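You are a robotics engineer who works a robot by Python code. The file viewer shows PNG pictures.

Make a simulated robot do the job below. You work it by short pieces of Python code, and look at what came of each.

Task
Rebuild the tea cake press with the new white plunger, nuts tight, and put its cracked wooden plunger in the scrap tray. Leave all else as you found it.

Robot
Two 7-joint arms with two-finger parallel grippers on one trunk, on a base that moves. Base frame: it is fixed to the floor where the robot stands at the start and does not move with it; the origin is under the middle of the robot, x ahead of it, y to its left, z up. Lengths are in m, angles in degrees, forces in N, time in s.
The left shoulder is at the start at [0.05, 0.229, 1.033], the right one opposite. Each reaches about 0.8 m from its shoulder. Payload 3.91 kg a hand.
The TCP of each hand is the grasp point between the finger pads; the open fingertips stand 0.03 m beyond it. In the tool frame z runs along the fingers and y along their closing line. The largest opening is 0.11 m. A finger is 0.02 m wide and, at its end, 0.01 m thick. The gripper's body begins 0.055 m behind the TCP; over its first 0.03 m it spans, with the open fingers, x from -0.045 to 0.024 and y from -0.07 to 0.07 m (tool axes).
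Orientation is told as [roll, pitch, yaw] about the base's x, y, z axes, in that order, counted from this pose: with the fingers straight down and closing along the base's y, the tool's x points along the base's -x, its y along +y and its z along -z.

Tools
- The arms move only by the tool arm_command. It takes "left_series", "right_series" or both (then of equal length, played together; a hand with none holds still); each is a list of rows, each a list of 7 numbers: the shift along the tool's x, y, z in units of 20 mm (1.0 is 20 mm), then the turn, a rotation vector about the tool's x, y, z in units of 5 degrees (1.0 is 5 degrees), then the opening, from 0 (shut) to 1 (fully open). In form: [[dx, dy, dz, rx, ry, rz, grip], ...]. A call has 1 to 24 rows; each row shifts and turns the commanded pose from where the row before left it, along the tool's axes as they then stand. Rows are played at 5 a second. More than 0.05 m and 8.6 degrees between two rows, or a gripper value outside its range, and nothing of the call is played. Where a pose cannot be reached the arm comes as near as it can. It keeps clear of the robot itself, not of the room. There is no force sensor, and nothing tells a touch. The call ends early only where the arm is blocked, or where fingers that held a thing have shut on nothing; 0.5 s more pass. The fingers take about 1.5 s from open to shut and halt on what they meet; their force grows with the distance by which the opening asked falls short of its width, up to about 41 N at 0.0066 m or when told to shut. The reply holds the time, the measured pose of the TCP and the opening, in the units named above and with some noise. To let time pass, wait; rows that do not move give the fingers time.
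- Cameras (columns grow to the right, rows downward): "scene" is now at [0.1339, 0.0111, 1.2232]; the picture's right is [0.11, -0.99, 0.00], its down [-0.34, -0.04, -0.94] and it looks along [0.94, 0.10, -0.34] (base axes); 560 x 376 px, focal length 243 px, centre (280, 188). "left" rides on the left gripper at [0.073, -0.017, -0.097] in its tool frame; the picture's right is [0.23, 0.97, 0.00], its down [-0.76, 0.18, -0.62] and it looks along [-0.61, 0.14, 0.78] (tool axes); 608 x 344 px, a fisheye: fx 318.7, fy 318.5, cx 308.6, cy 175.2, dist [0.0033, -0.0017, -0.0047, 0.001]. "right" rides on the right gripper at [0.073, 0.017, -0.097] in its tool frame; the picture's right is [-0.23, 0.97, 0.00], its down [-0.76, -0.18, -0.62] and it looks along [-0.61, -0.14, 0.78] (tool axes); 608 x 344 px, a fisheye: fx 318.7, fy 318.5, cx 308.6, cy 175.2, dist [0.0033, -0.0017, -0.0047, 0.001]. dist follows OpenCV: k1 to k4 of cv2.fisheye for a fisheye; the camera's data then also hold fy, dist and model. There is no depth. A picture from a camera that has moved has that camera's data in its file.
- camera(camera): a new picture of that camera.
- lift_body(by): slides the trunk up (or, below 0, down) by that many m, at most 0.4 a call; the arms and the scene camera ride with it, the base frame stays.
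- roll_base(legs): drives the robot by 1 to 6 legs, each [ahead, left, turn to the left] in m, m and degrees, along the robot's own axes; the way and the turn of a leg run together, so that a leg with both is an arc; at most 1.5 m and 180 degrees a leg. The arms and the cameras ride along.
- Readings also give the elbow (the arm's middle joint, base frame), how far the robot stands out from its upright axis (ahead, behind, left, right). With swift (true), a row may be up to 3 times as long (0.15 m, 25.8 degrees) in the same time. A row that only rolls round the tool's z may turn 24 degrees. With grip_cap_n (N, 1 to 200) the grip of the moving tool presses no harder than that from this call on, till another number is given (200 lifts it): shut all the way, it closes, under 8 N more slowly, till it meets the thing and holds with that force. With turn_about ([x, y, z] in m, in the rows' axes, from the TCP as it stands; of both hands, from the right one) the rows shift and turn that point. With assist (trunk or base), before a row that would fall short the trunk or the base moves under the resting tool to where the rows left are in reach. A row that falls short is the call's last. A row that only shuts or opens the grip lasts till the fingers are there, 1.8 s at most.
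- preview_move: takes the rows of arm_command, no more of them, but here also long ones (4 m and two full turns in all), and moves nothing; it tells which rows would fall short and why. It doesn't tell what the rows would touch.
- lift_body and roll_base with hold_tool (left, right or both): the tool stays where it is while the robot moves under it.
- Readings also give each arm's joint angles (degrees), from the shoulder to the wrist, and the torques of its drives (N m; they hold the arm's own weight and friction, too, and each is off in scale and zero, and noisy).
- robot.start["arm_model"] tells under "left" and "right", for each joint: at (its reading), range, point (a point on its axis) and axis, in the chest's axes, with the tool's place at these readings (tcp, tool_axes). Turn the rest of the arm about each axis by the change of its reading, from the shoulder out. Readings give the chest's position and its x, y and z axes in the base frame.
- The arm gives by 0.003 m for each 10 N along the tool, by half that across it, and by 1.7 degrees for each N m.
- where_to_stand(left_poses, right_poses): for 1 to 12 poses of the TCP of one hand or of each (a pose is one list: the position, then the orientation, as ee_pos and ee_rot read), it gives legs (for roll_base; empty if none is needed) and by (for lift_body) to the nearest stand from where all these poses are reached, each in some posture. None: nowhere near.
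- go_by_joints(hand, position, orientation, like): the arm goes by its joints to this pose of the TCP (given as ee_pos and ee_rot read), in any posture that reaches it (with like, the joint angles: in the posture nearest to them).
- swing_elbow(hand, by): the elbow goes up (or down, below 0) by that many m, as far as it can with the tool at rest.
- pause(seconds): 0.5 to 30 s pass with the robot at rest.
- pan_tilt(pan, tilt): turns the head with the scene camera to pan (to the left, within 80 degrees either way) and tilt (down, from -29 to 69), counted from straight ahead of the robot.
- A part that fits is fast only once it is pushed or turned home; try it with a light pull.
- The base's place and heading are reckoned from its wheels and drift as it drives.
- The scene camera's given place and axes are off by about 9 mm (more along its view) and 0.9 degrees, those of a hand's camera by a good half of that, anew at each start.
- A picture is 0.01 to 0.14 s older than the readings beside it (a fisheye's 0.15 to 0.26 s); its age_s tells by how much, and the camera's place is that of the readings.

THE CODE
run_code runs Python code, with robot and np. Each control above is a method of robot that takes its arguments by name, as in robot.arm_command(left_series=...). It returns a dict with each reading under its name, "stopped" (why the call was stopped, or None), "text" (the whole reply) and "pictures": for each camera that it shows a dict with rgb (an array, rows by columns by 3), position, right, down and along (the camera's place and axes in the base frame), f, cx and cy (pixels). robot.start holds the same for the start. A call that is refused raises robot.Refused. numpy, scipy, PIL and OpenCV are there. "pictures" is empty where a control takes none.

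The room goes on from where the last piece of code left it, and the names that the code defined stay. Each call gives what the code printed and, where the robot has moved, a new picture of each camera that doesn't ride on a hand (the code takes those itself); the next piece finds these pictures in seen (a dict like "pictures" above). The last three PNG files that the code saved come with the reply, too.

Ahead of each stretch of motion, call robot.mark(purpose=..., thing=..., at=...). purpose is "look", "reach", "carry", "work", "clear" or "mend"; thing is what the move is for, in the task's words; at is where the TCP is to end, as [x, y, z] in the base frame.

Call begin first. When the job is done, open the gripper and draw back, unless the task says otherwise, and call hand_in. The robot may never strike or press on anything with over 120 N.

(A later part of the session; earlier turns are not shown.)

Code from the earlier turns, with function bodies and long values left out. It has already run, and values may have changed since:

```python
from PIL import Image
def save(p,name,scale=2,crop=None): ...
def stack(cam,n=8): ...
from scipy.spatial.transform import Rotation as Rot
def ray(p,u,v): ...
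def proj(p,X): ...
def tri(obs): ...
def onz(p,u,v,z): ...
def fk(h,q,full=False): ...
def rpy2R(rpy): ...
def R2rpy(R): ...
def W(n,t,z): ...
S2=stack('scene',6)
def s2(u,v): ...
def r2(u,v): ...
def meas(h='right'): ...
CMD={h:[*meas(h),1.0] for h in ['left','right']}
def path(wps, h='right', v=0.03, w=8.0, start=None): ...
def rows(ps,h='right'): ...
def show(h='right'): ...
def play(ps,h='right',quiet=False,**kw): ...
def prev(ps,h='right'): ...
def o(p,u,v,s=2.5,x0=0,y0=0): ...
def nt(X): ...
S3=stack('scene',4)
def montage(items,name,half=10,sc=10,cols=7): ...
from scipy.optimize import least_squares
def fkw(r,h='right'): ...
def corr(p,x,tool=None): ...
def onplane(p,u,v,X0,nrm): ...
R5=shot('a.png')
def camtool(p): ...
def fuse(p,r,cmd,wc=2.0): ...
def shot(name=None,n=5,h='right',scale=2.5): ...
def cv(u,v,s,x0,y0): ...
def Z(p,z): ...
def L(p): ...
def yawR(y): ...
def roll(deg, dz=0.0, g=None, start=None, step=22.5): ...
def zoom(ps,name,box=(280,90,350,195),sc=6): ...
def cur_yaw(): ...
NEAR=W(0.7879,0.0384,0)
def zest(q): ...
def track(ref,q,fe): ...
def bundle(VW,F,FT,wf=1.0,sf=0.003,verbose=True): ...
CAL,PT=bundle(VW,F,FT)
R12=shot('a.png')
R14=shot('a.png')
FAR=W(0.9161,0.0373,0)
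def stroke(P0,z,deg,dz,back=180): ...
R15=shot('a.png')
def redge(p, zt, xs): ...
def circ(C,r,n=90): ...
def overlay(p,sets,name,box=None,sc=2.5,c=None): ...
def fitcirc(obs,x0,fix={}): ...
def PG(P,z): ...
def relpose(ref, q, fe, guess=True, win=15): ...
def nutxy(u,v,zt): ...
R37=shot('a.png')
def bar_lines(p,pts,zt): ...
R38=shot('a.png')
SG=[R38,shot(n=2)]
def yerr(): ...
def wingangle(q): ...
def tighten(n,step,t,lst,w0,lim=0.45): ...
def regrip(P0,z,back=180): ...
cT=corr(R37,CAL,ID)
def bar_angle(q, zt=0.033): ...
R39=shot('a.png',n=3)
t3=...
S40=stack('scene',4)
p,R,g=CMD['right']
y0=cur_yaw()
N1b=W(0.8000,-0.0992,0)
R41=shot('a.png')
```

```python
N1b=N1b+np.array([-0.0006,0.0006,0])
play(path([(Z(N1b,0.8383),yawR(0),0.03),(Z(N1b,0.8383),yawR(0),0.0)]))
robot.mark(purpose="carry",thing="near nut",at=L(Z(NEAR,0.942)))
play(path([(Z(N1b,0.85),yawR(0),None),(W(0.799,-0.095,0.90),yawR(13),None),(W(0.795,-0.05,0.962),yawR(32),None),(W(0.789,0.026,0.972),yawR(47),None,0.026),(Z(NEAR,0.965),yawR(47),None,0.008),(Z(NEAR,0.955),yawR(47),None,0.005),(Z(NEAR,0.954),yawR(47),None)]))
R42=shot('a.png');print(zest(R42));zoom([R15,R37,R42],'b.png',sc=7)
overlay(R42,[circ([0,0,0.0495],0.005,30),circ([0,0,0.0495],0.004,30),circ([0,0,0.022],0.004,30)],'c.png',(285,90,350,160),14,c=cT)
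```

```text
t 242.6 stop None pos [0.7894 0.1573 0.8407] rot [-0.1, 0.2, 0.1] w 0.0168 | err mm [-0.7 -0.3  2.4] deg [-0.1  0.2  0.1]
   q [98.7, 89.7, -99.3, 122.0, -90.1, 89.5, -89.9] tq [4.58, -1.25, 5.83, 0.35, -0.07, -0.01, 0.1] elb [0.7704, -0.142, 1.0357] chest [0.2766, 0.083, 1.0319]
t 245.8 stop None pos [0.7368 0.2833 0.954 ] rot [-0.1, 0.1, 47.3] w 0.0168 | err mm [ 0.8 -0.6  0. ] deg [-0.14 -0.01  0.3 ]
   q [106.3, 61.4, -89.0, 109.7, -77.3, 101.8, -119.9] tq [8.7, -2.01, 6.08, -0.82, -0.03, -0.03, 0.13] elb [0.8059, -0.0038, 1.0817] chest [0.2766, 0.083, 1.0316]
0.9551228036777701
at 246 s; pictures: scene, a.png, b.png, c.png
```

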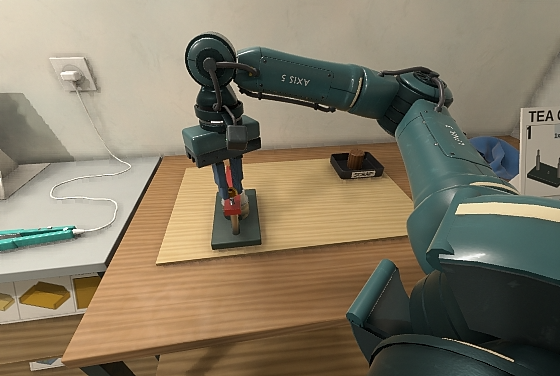

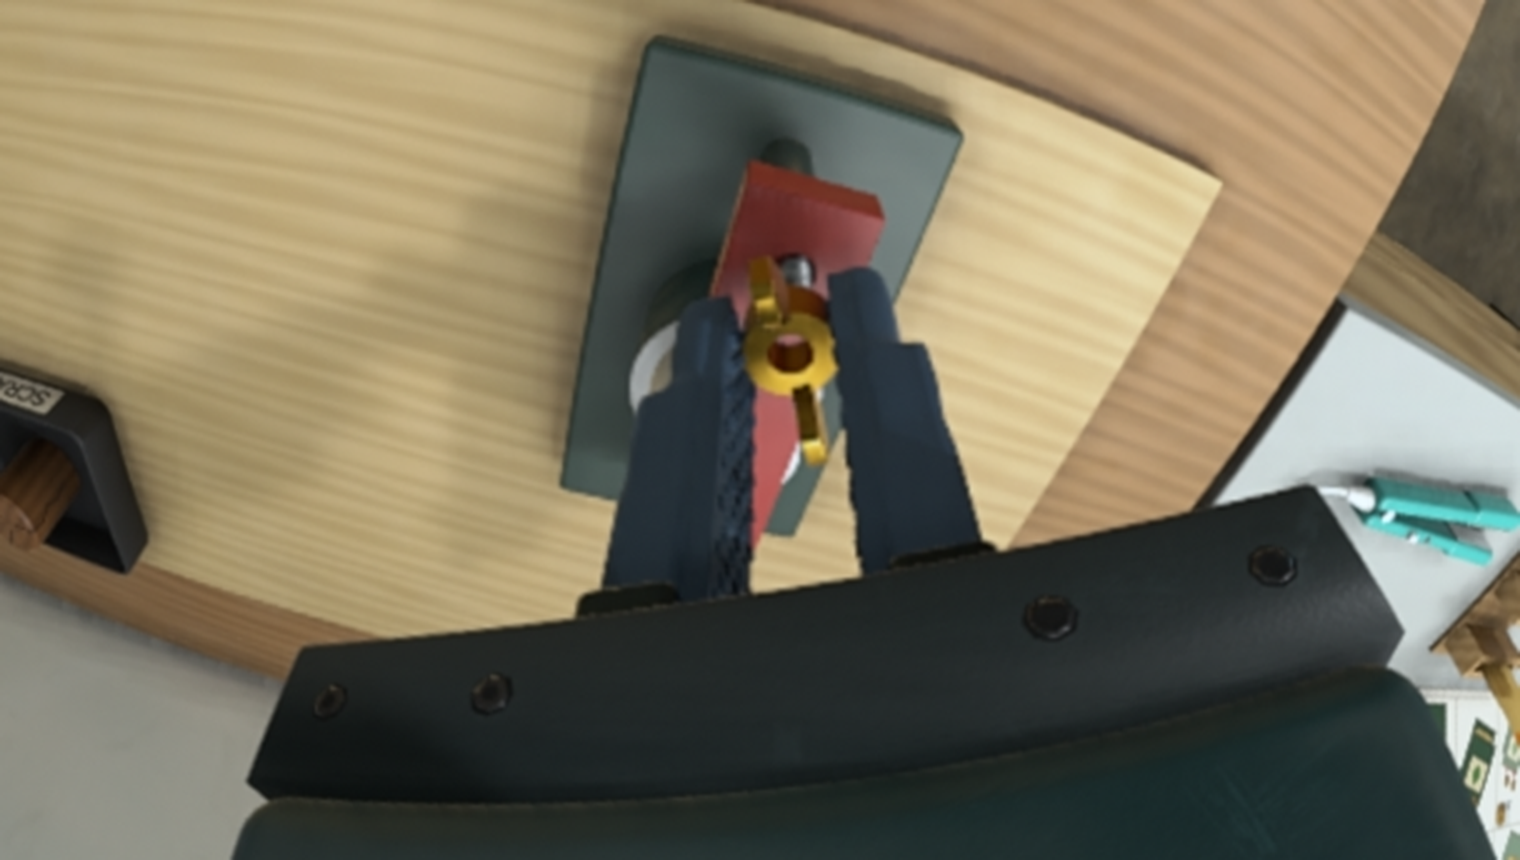

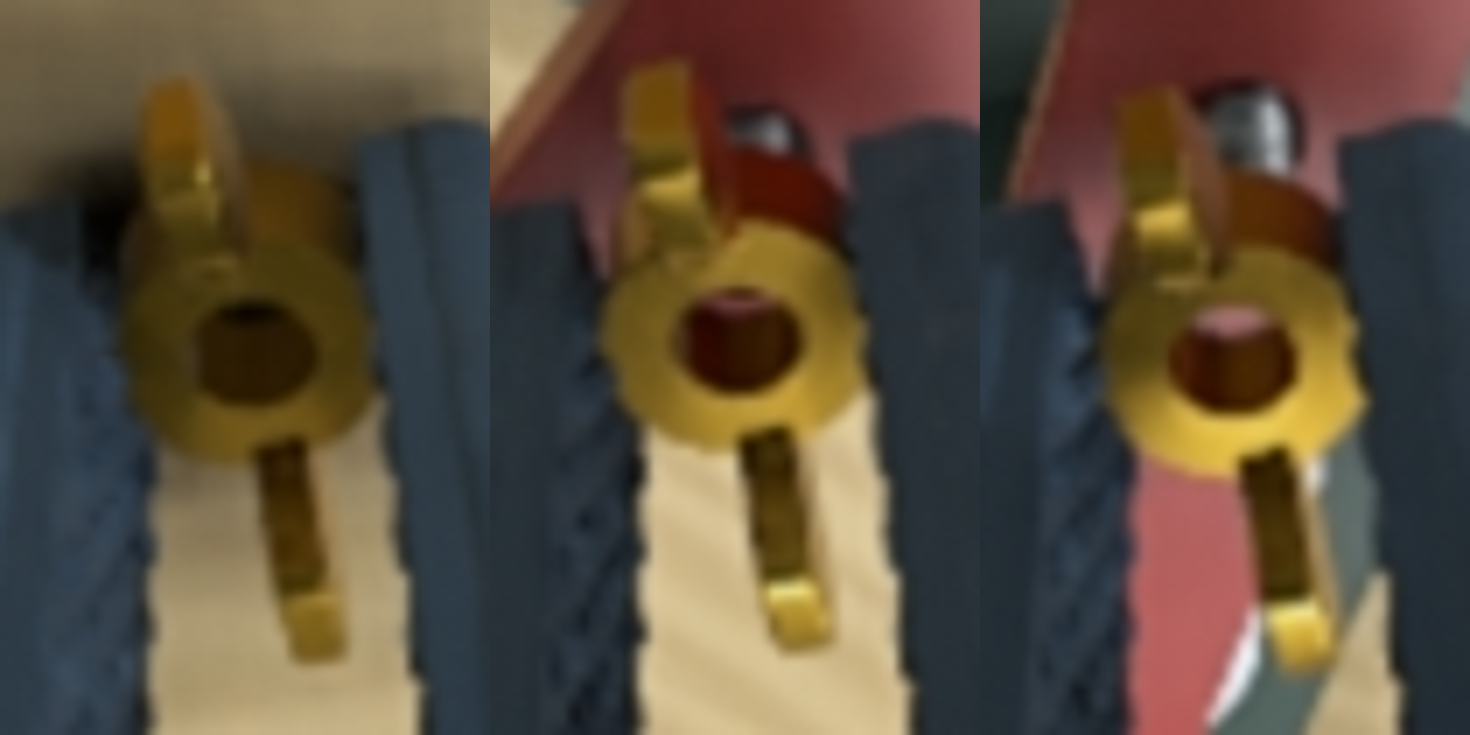

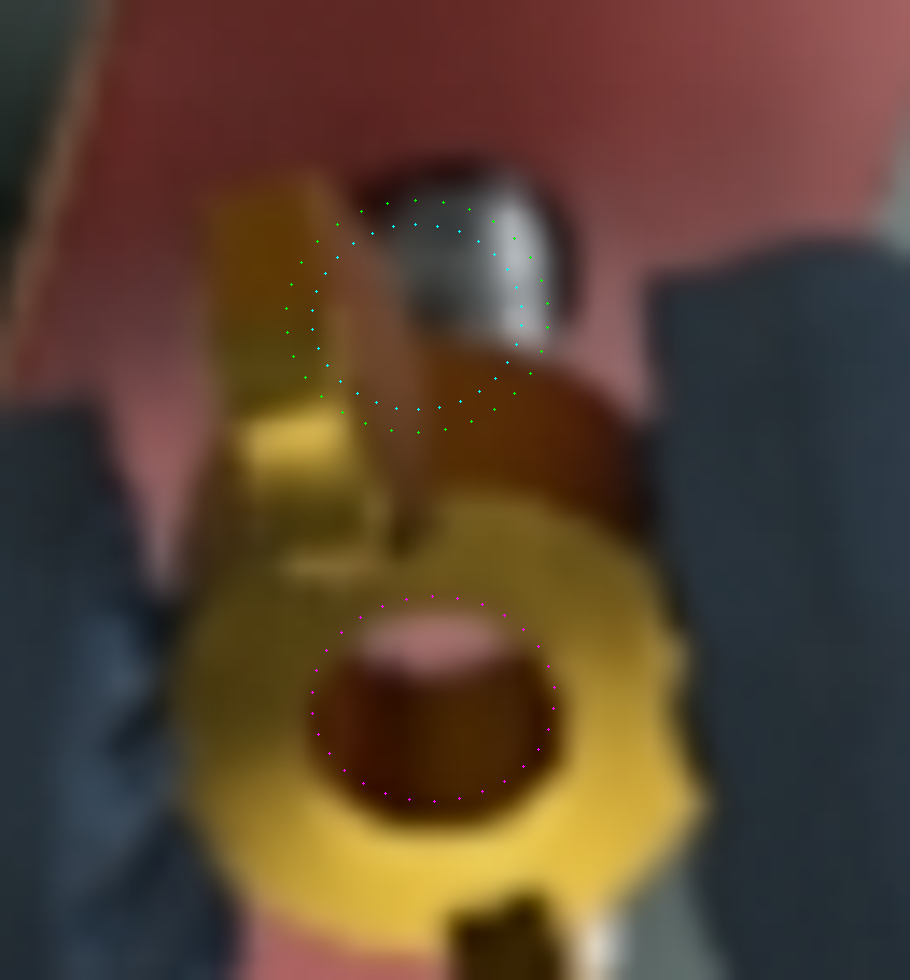

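```python
def pnp(q,fe):
    X=np.array([PT[n] for n in fe]);uv=np.array([o(q,*fe[n])[1:] for n in fe]);t,R=q['tool']
    s=least_squares(lambda x:np.r_[(proj(corr(q,CAL,(t+x[:3],Rot.from_rotvec(x[3:]).as_matrix()@R)),X)-uv).ravel()/0.4,x[3:5]/0.002,x[2]/0.001],np.zeros(6),x_scale=0.001)
    print('res',np.round(s.fun,1));return t+s.x[:3],Rot.from_rotvec(s.x[3:]).as_matrix()@R
t,R=pnp(R42,dict(bFR=(646,46),bFL=(963,136),bBR=(559.5,487.5),bBL=(795,535.5),mat=(1222.5,182)))
print(t,'stud in tool',R.T@(PT['near']-t)*1000)
zb=t[2]-0.9045
print('stud base',onz(*o(cT,448,272,14,285,90),zb)*1000,'nut',onz(*o(cT,437,722,14,285,90),0.021)*1000)
```

```text
res [ 0.5  0.2  0.3 -1.1  3.5  0.6 -5.1  1.7  0.9 -1.   0.5 -0.4  1.3]
[0.7368 0.2828 0.9557] stud in tool [-0.2308  1.4047 37.4232]
stud base [ 0.8232  1.4339 51.1864] nut [-0.2272  0.0502 21.    ]
at 246 s; pictures: none, as the robot has not moved
```

```python
NE2=Z(NEAR+yawR(47)@np.array([0.0007,0.0012,0]),0);print(NE2-NEAR)
play(path([(Z(NE2,0.953),yawR(47),None),(Z(NE2,0.9395),yawR(47),None,0.0023)]))
R43=shot('a.png');print(zest(R43));zoom([R38,R42,R43],'b.png',sc=7)
```

```text
[-0.0014  0.0003  0.    ]
t 247.4 stop None pos [0.7347 0.2835 0.9419] rot [0.0, 0.1, 47.3] w 0.0168 | err mm [ 0.1 -0.7  2.4] deg [-0.07  0.07  0.3 ]
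   q [104.8, 62.1, -89.5, 110.9, -78.6, 100.1, -119.7] tq [7.6, -1.07, 5.37, -0.19, 0.17, 0.52, 0.14] elb [0.8031, -0.0046, 1.0723] chest [0.2766, 0.0832, 1.0316]
0.9424844528489773
at 247 s; pictures: scene, a.png, b.png
```

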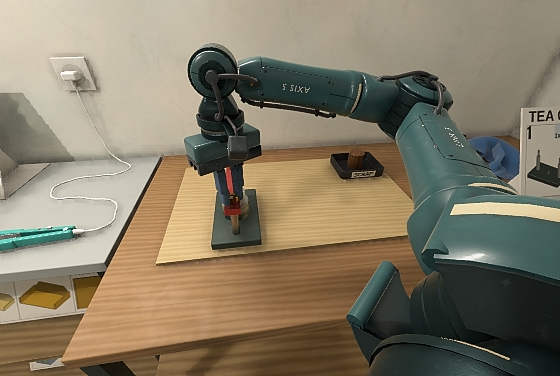

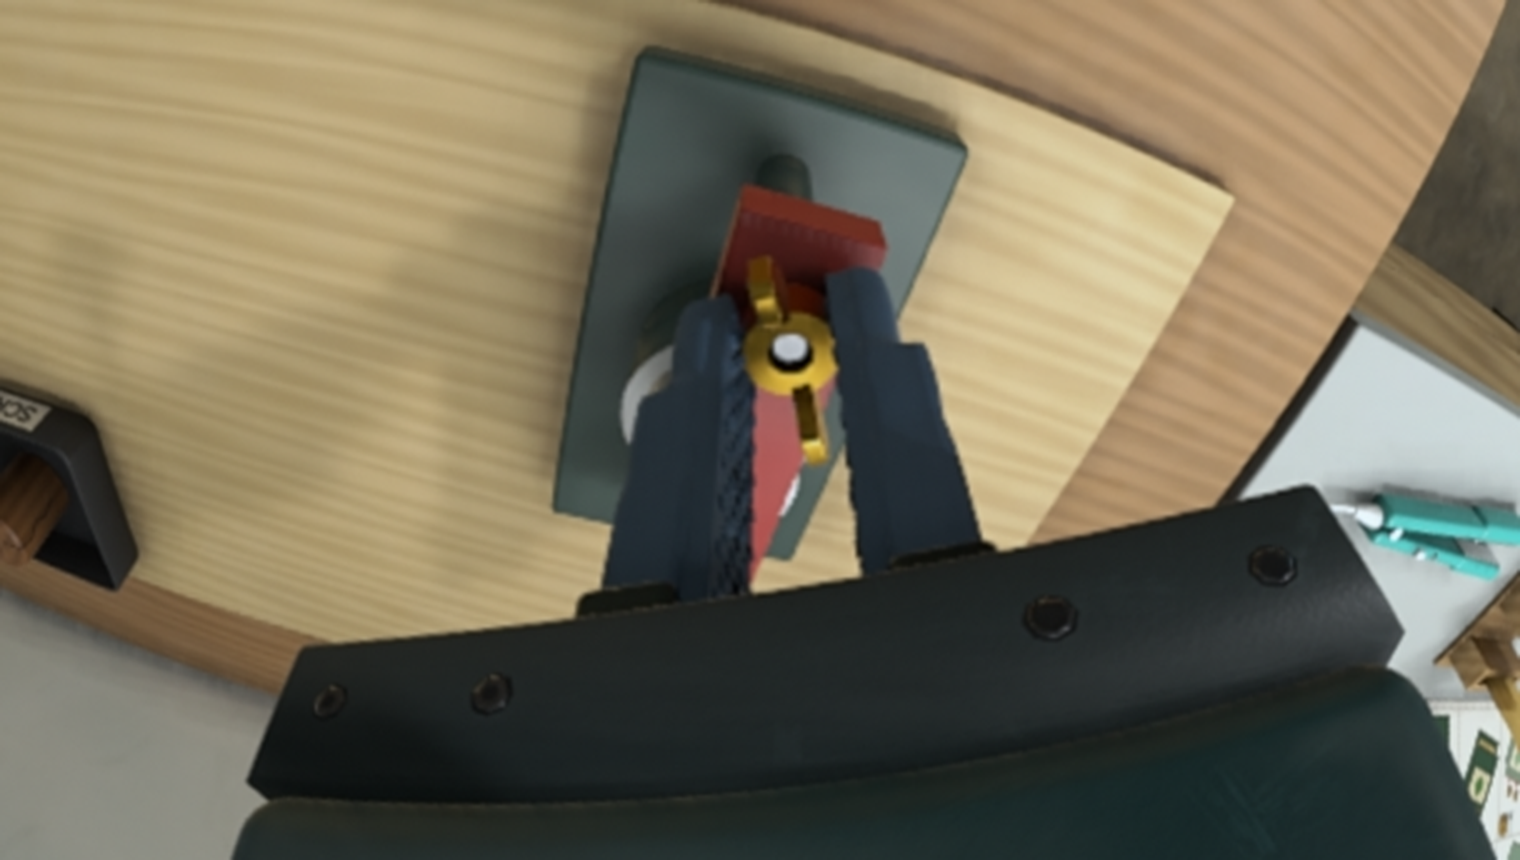

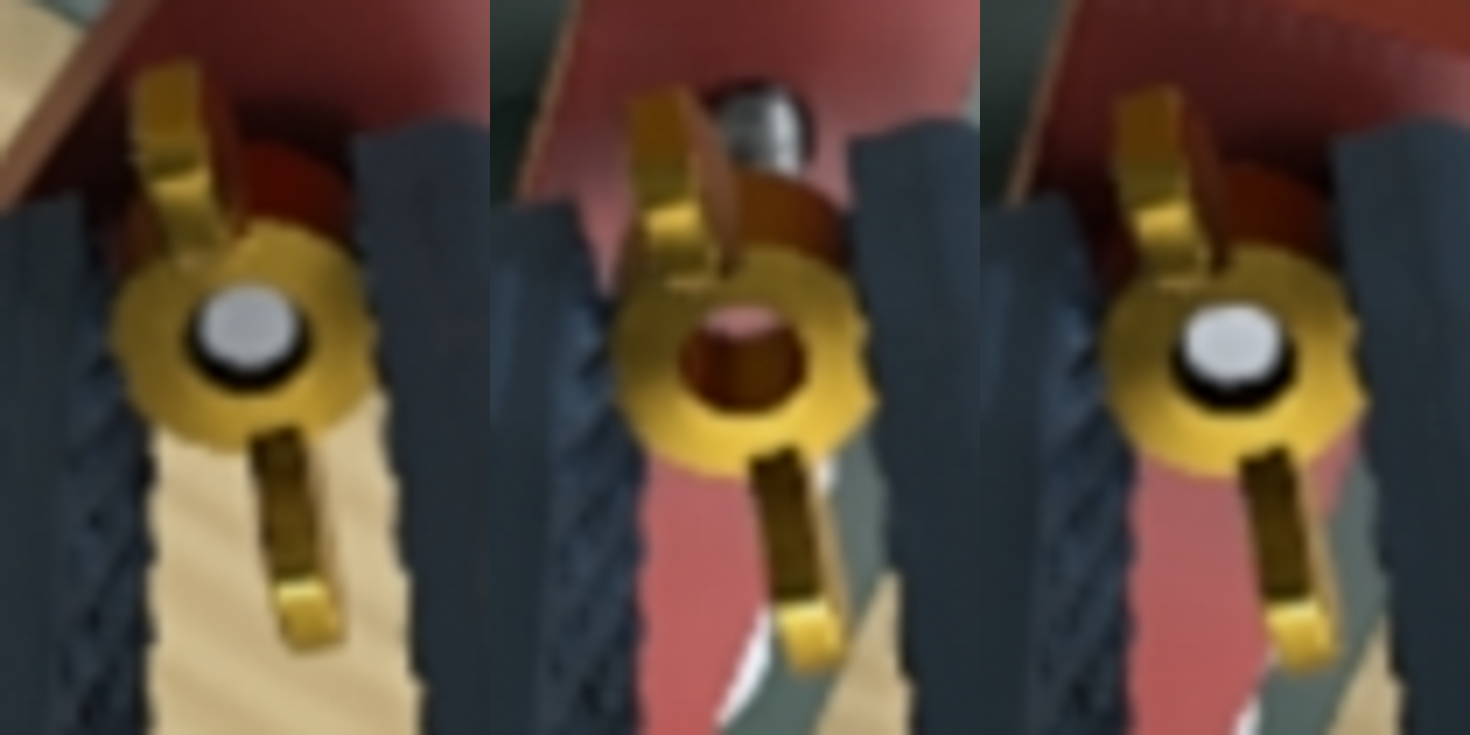

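```python
robot.mark(purpose="work",thing="near nut",at=L(Z(NEAR,0.937)))
r=play(roll(-180,-0.0006,step=22));t4=180;SN=[R43,shot(n=2)]
NE3=NEAR+np.array([-0.0004,0.0001,0])
for i in range(6):
    if r['stopped'] or r['right_joint torques'][6]>0.45: break
    r=play(stroke(NE3,0.9415-t4/360*0.00125,-180,-0.000625));t4+=180;SN.append(shot('a.png',n=2))
zoom([SN[1],SN[3],SN[5],SN[-1]],'b.png',sc=5);print(t4,[round(zest(q),4) for q in SN],[wingangle(q) for q in SN])
```

```text
t 249.6 stop None pos [0.7342 0.2828 0.9409] rot [0.2, 0.2, -132.8] w 0.0168 | err mm [-0.4 -1.4  2. ] deg [ 0.01 -0.28  0.2 ]
   q [110.8, 61.8, -96.9, 110.9, -77.1, 97.2, 59.9] tq [7.9, -2.56, 5.83, 0.74, 0.98, -0.22, 0.23] elb [0.8021, -0.0057, 1.0909] chest [0.2768, 0.083, 1.0317]
t 255.4 stop None pos [0.7355 0.283  0.9434] rot [-0.1, 0.1, -133.4] w 0.0168 | err mm [-0.1 -1.   3.1] deg [ 0.14  0.   -0.4 ]
   q [112.7, 61.7, -99.0, 110.6, -76.2, 96.4, 59.9] tq [8.06, -2.56, 5.32, 0.05, 0.65, 0.54, 0.19] elb [0.8027, -0.0094, 1.0918] chest [0.2772, 0.0841, 1.033]
t 260.8 stop None pos [0.7358 0.2839 0.9418] rot [0.0, 0.3, -132.9] w 0.0168 | err mm [ 0.2 -0.1  2.2] deg [ 0.22 -0.2   0.1 ]
   q [110.9, 62.0, -96.9, 111.0, -77.0, 97.1, 59.9] tq [7.96, -2.15, 5.38, 0.22, 0.41, 0.36, 0.19] elb [0.8027, -0.0062, 1.0921] chest [0.2784, 0.0836, 1.0345]
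t 266.3 stop None pos [0.736  0.2834 0.9418] rot [0.0, 0.2, -133.1] w 0.0168 | err mm [ 0.4 -0.6  2.8] deg [ 0.15 -0.14 -0.1 ]
   q [112.7, 61.8, -99.4, 110.8, -76.4, 96.1, 59.8] tq [6.94, -2.74, 4.64, 0.33, 0.81, 0.41, 0.16] elb [0.804, -0.0067, 1.0941] chest [0.2783, 0.0835, 1.0343]
t 271.7 stop None pos [0.7364 0.2834 0.9392] rot [0.0, 0.0, -133.0] w 0.0168 | err mm [ 0.8 -0.6  0.8] deg [ 0.  0. -0.]
   q [110.9, 61.9, -97.2, 110.7, -76.9, 97.0, 59.9] tq [8.79, -1.82, 5.78, 0.27, 0.6, 0.52, 0.26] elb [0.804, -0.0055, 1.0913] chest [0.2776, 0.0841, 1.0331]
t 277.1 stop None pos [0.7358 0.2821 0.9389] rot [-0.1, 0.1, -133.1] w 0.0168 | err mm [ 0.2 -1.9  1.1] deg [ 0.14  0.   -0.1 ]
   q [111.7, 62.0, -98.4, 111.1, -76.8, 96.3, 59.9] tq [8.56, -1.69, 5.84, -0.12, 0.46, 0.53, 0.2] elb [0.8034, -0.0091, 1.0903] chest [0.2774, 0.0842, 1.0343]
t 282.9 stop None pos [0.7337 0.2823 0.9374] rot [-0.2, 0.1, -133.2] w 0.0168 | err mm [-1.9 -1.7  0.3] deg [ 0.21  0.08 -0.2 ]
   q [110.7, 62.1, -97.5, 111.2, -77.2, 96.5, 60.1] tq [8.87, -1.54, 5.8, -0.29, 0.43, 0.52, 0.25] elb [0.8014, -0.0072, 1.0904] chest [0.2774, 0.0843, 1.0348]
1260 [np.float64(0.9425), np.float64(0.9414), np.float64(0.9429), np.float64(0.9419), np.float64(0.9411), np.float64(0.9398), np.float64(0.9397), np.float64(0.9382)] [np.float64(-2.0), np.float64(-5.0), np.float64(-2.5), np.float64(-3.5), np.float64(-3.0000000000000004), np.float64(-2.5), np.float64(-4.5), np.float64(-2.5)]
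at 283 s; pictures: scene, a.png, b.png
```

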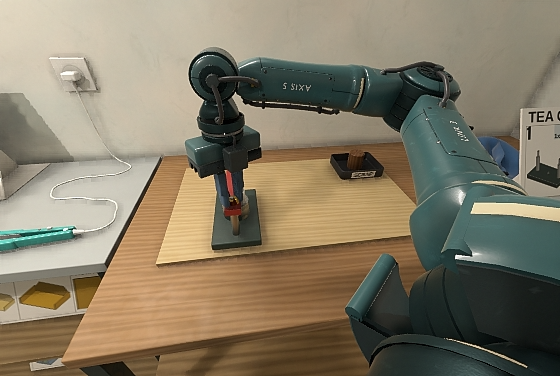

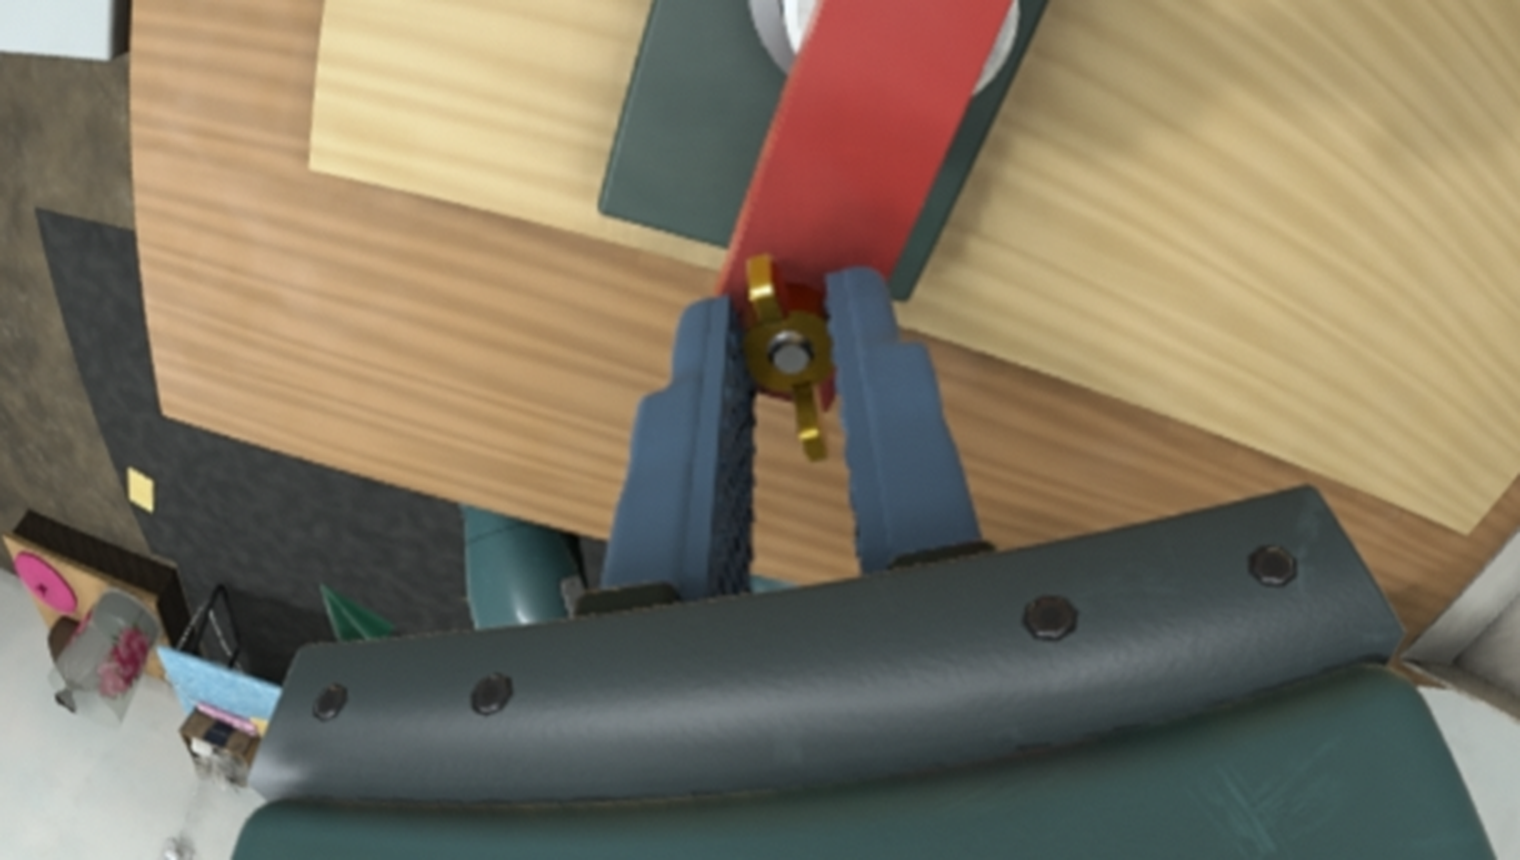

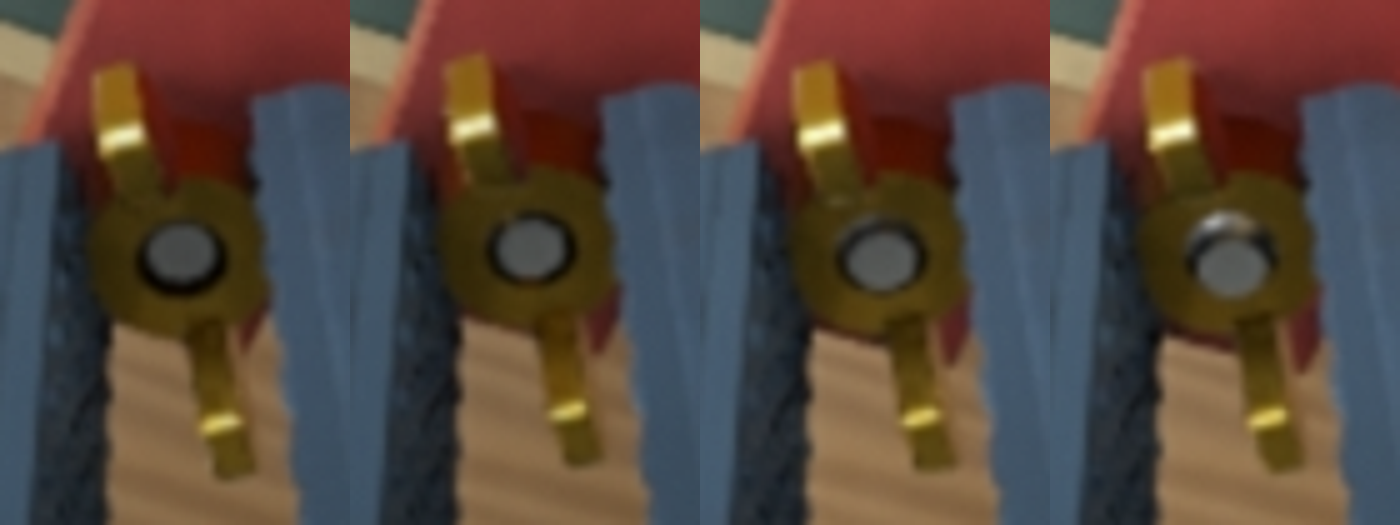

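```python
r=play(stroke(NE3,0.937,-165,-0.0004));t4+=165;q=shot(n=1);SN.append(q);w0=wingangle(q);print(w0)
if abs(w0)<7 and not r['stopped']: t4=tighten(6,16,t4,SN,w0)
save(SN[-1],'a.png',2.5);zoom(SN[-3:]+[R5],'b.png',sc=5)
```

```text
t 288.3 stop None pos [0.7334 0.2819 0.9369] rot [-0.1, 0.0, -118.0] w 0.0168 | err mm [-2.2 -2.1  0.2] deg [0.05 0.09 0.  ]
   q [110.5, 62.1, -97.2, 111.1, -77.0, 96.7, 45.0] tq [8.61, -2.25, 6.01, -0.25, 0.59, 0.61, 0.19] elb [0.802, -0.0088, 1.0876] chest [0.2774, 0.0841, 1.034]
-2.0
1441 J7 61.1 tq 0.24 yerr -0.1 wing -2.5 w 0.0168 z 0.9378
1457 J7 76.4 tq 0.34 yerr 0.5 wing -5.0 w 0.0168 z 0.9381
1473 J7 92.6 tq 0.34 yerr 0.1 wing -12.5 w 0.0158 z 0.9381
at 290 s; pictures: scene, a.png, b.png
```

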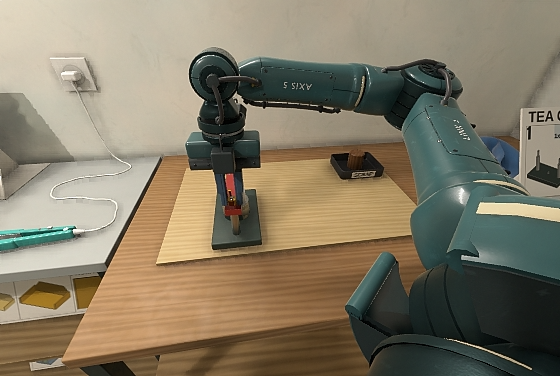

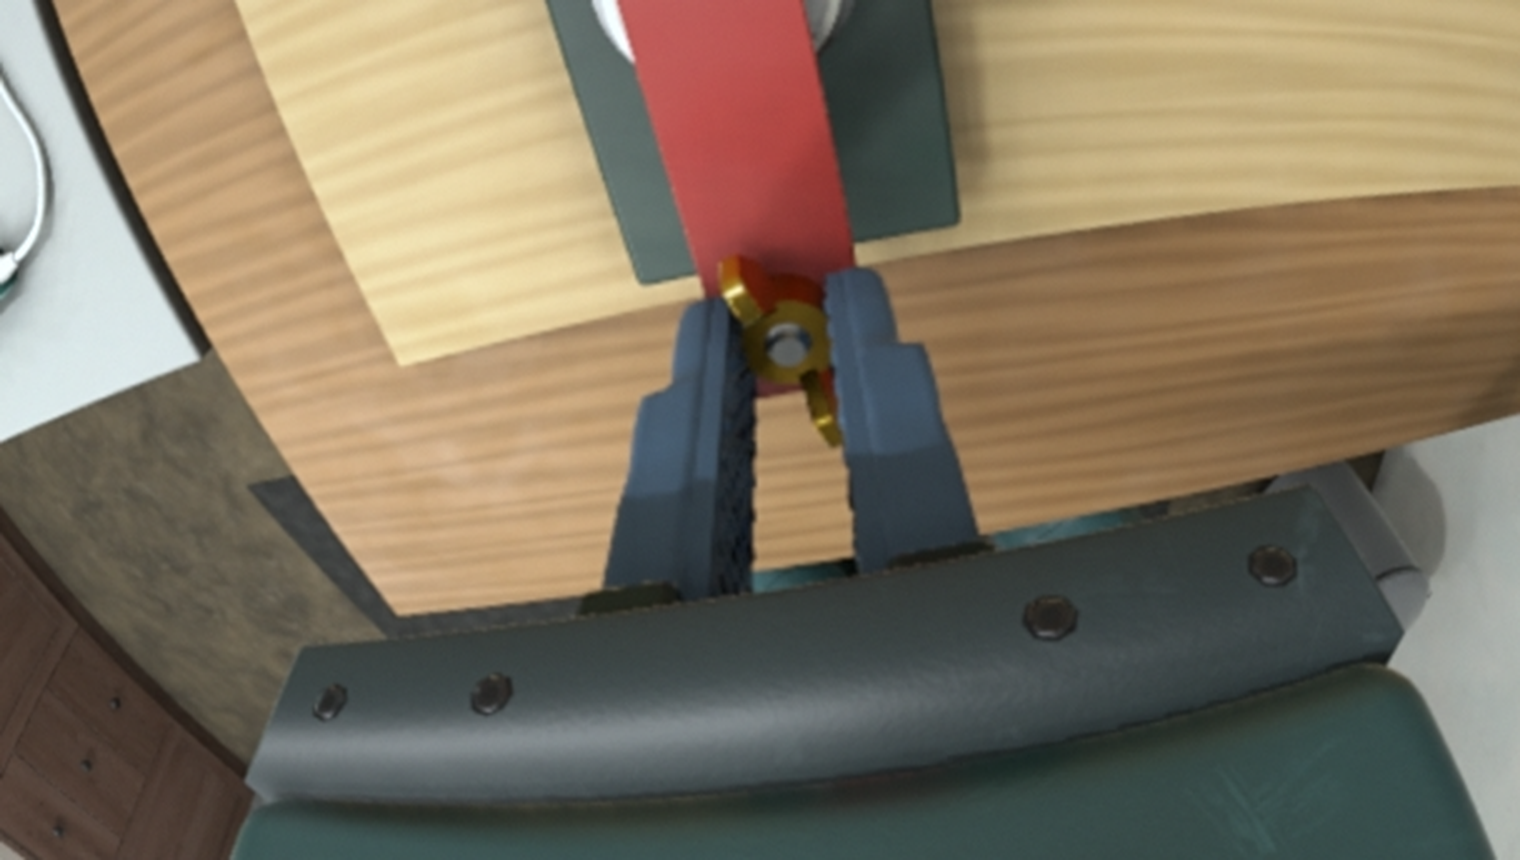

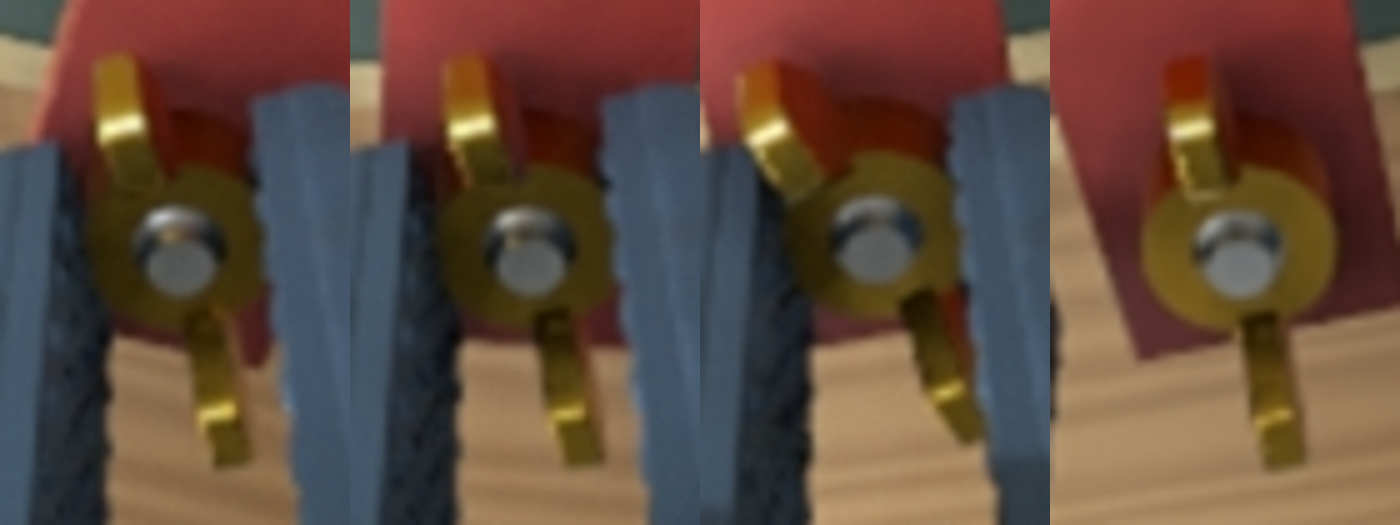

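```python
for step in [19,7,5,4]:
    r=play(roll(-step,step=7),quiet=True);t4+=step;q=shot(n=2);SN.append(q)
    print(t4,'J7',r['right_joint angles'][6],'tq',r['right_joint torques'][6],'yerr',round(yerr(),2),'w',r['right_gripper_width'],'z',round(zest(q),4),r['stopped'])
    if r['stopped'] or r['right_joint torques'][6]>0.78 or yerr()>1.5: break
save(SN[-1],'a.png',2.5);zoom(SN[-4:],'b.png',sc=5)
S44=stack('scene',4);zoom([S2,S44],'c.png',(200,150,270,260),8)
```

```text
1492 J7 110.9 tq 0.66 yerr 1.0 w 0.0159 z 0.9378 None
1499 J7 117.5 tq 0.7 yerr 1.1 w 0.0162 z 0.9382 None
1504 J7 122.3 tq 0.91 yerr 1.3 w 0.0163 z 0.9381 None
at 292 s; pictures: scene, a.png, b.png, c.png
```

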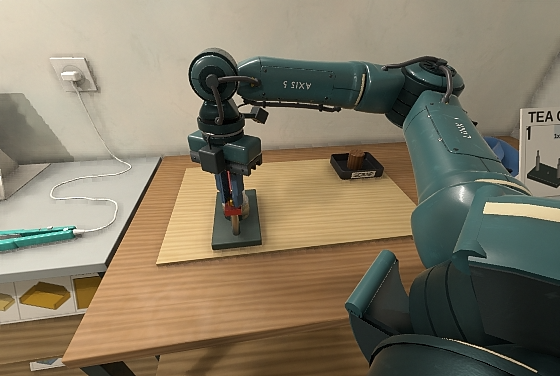

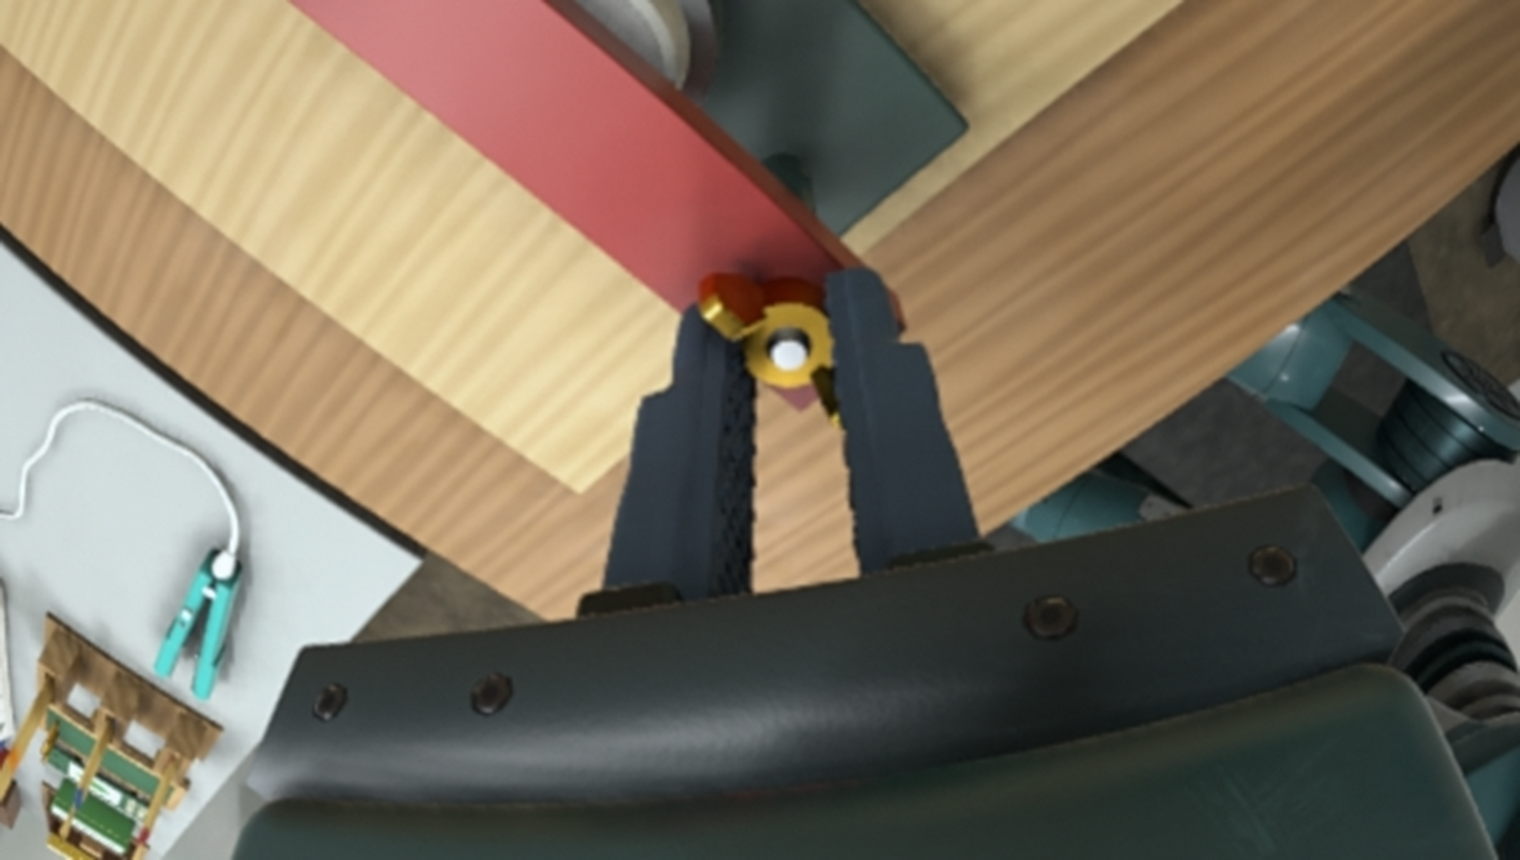

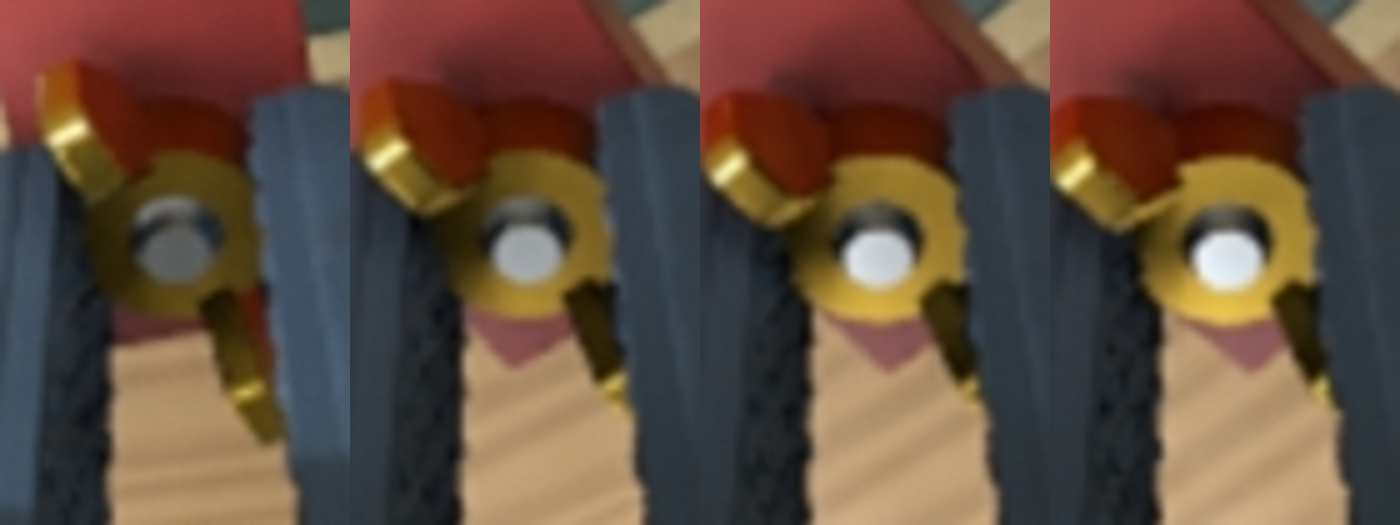

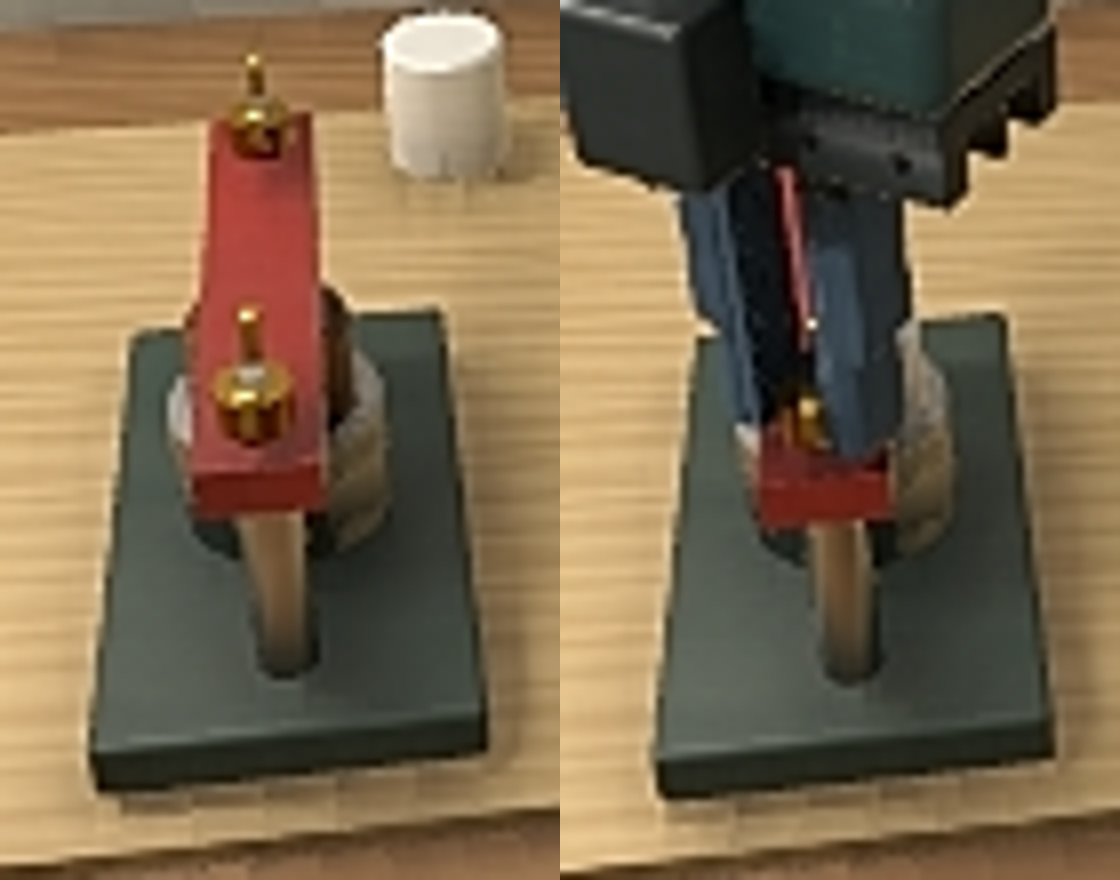

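```python
p,R,g=CMD['right'];y0=cur_yaw();print(y0)
END=W(0.73,0.16,1.045)
robot.mark(purpose="clear",thing="near nut",at=L(END))
play(path([(p,R,0.05),(Z(p,0.975),yawR(y0+16),0.065,0.02),(W(0.775,0.075,1.015),yawR(y0+50),0.09),(END,yawR(y0+100),0.11)],w=8.4))
R45=shot('a.png');S45=stack('scene',6);zoom([S2,S45],'b.png',(200,150,270,260),8)
M=Image.new('RGB',(1120,1504));M.paste(Image.fromarray(S3['rgb']).resize((1120,752)),(0,0));M.paste(Image.fromarray(S45['rgb']).resize((1120,752)),(0,752));M.save('c.png')
```

```text
163.0
t 296.1 stop None pos [0.6423 0.3795 1.0455] rot [0.2, -0.2, -96.9] w 0.1103 | err mm [-0.5 -1.6  0.5] deg [-0.22 -0.17  0.1 ]
   q [116.5, 35.2, -89.3, 92.7, -67.1, 104.9, 35.2] tq [11.86, -0.21, 6.26, -1.89, -0.09, 0.06, 0.2] elb [0.7608, 0.1185, 1.1546] chest [0.2773, 0.0836, 1.0334]
at 296 s; pictures: scene, a.png, b.png, c.png
```

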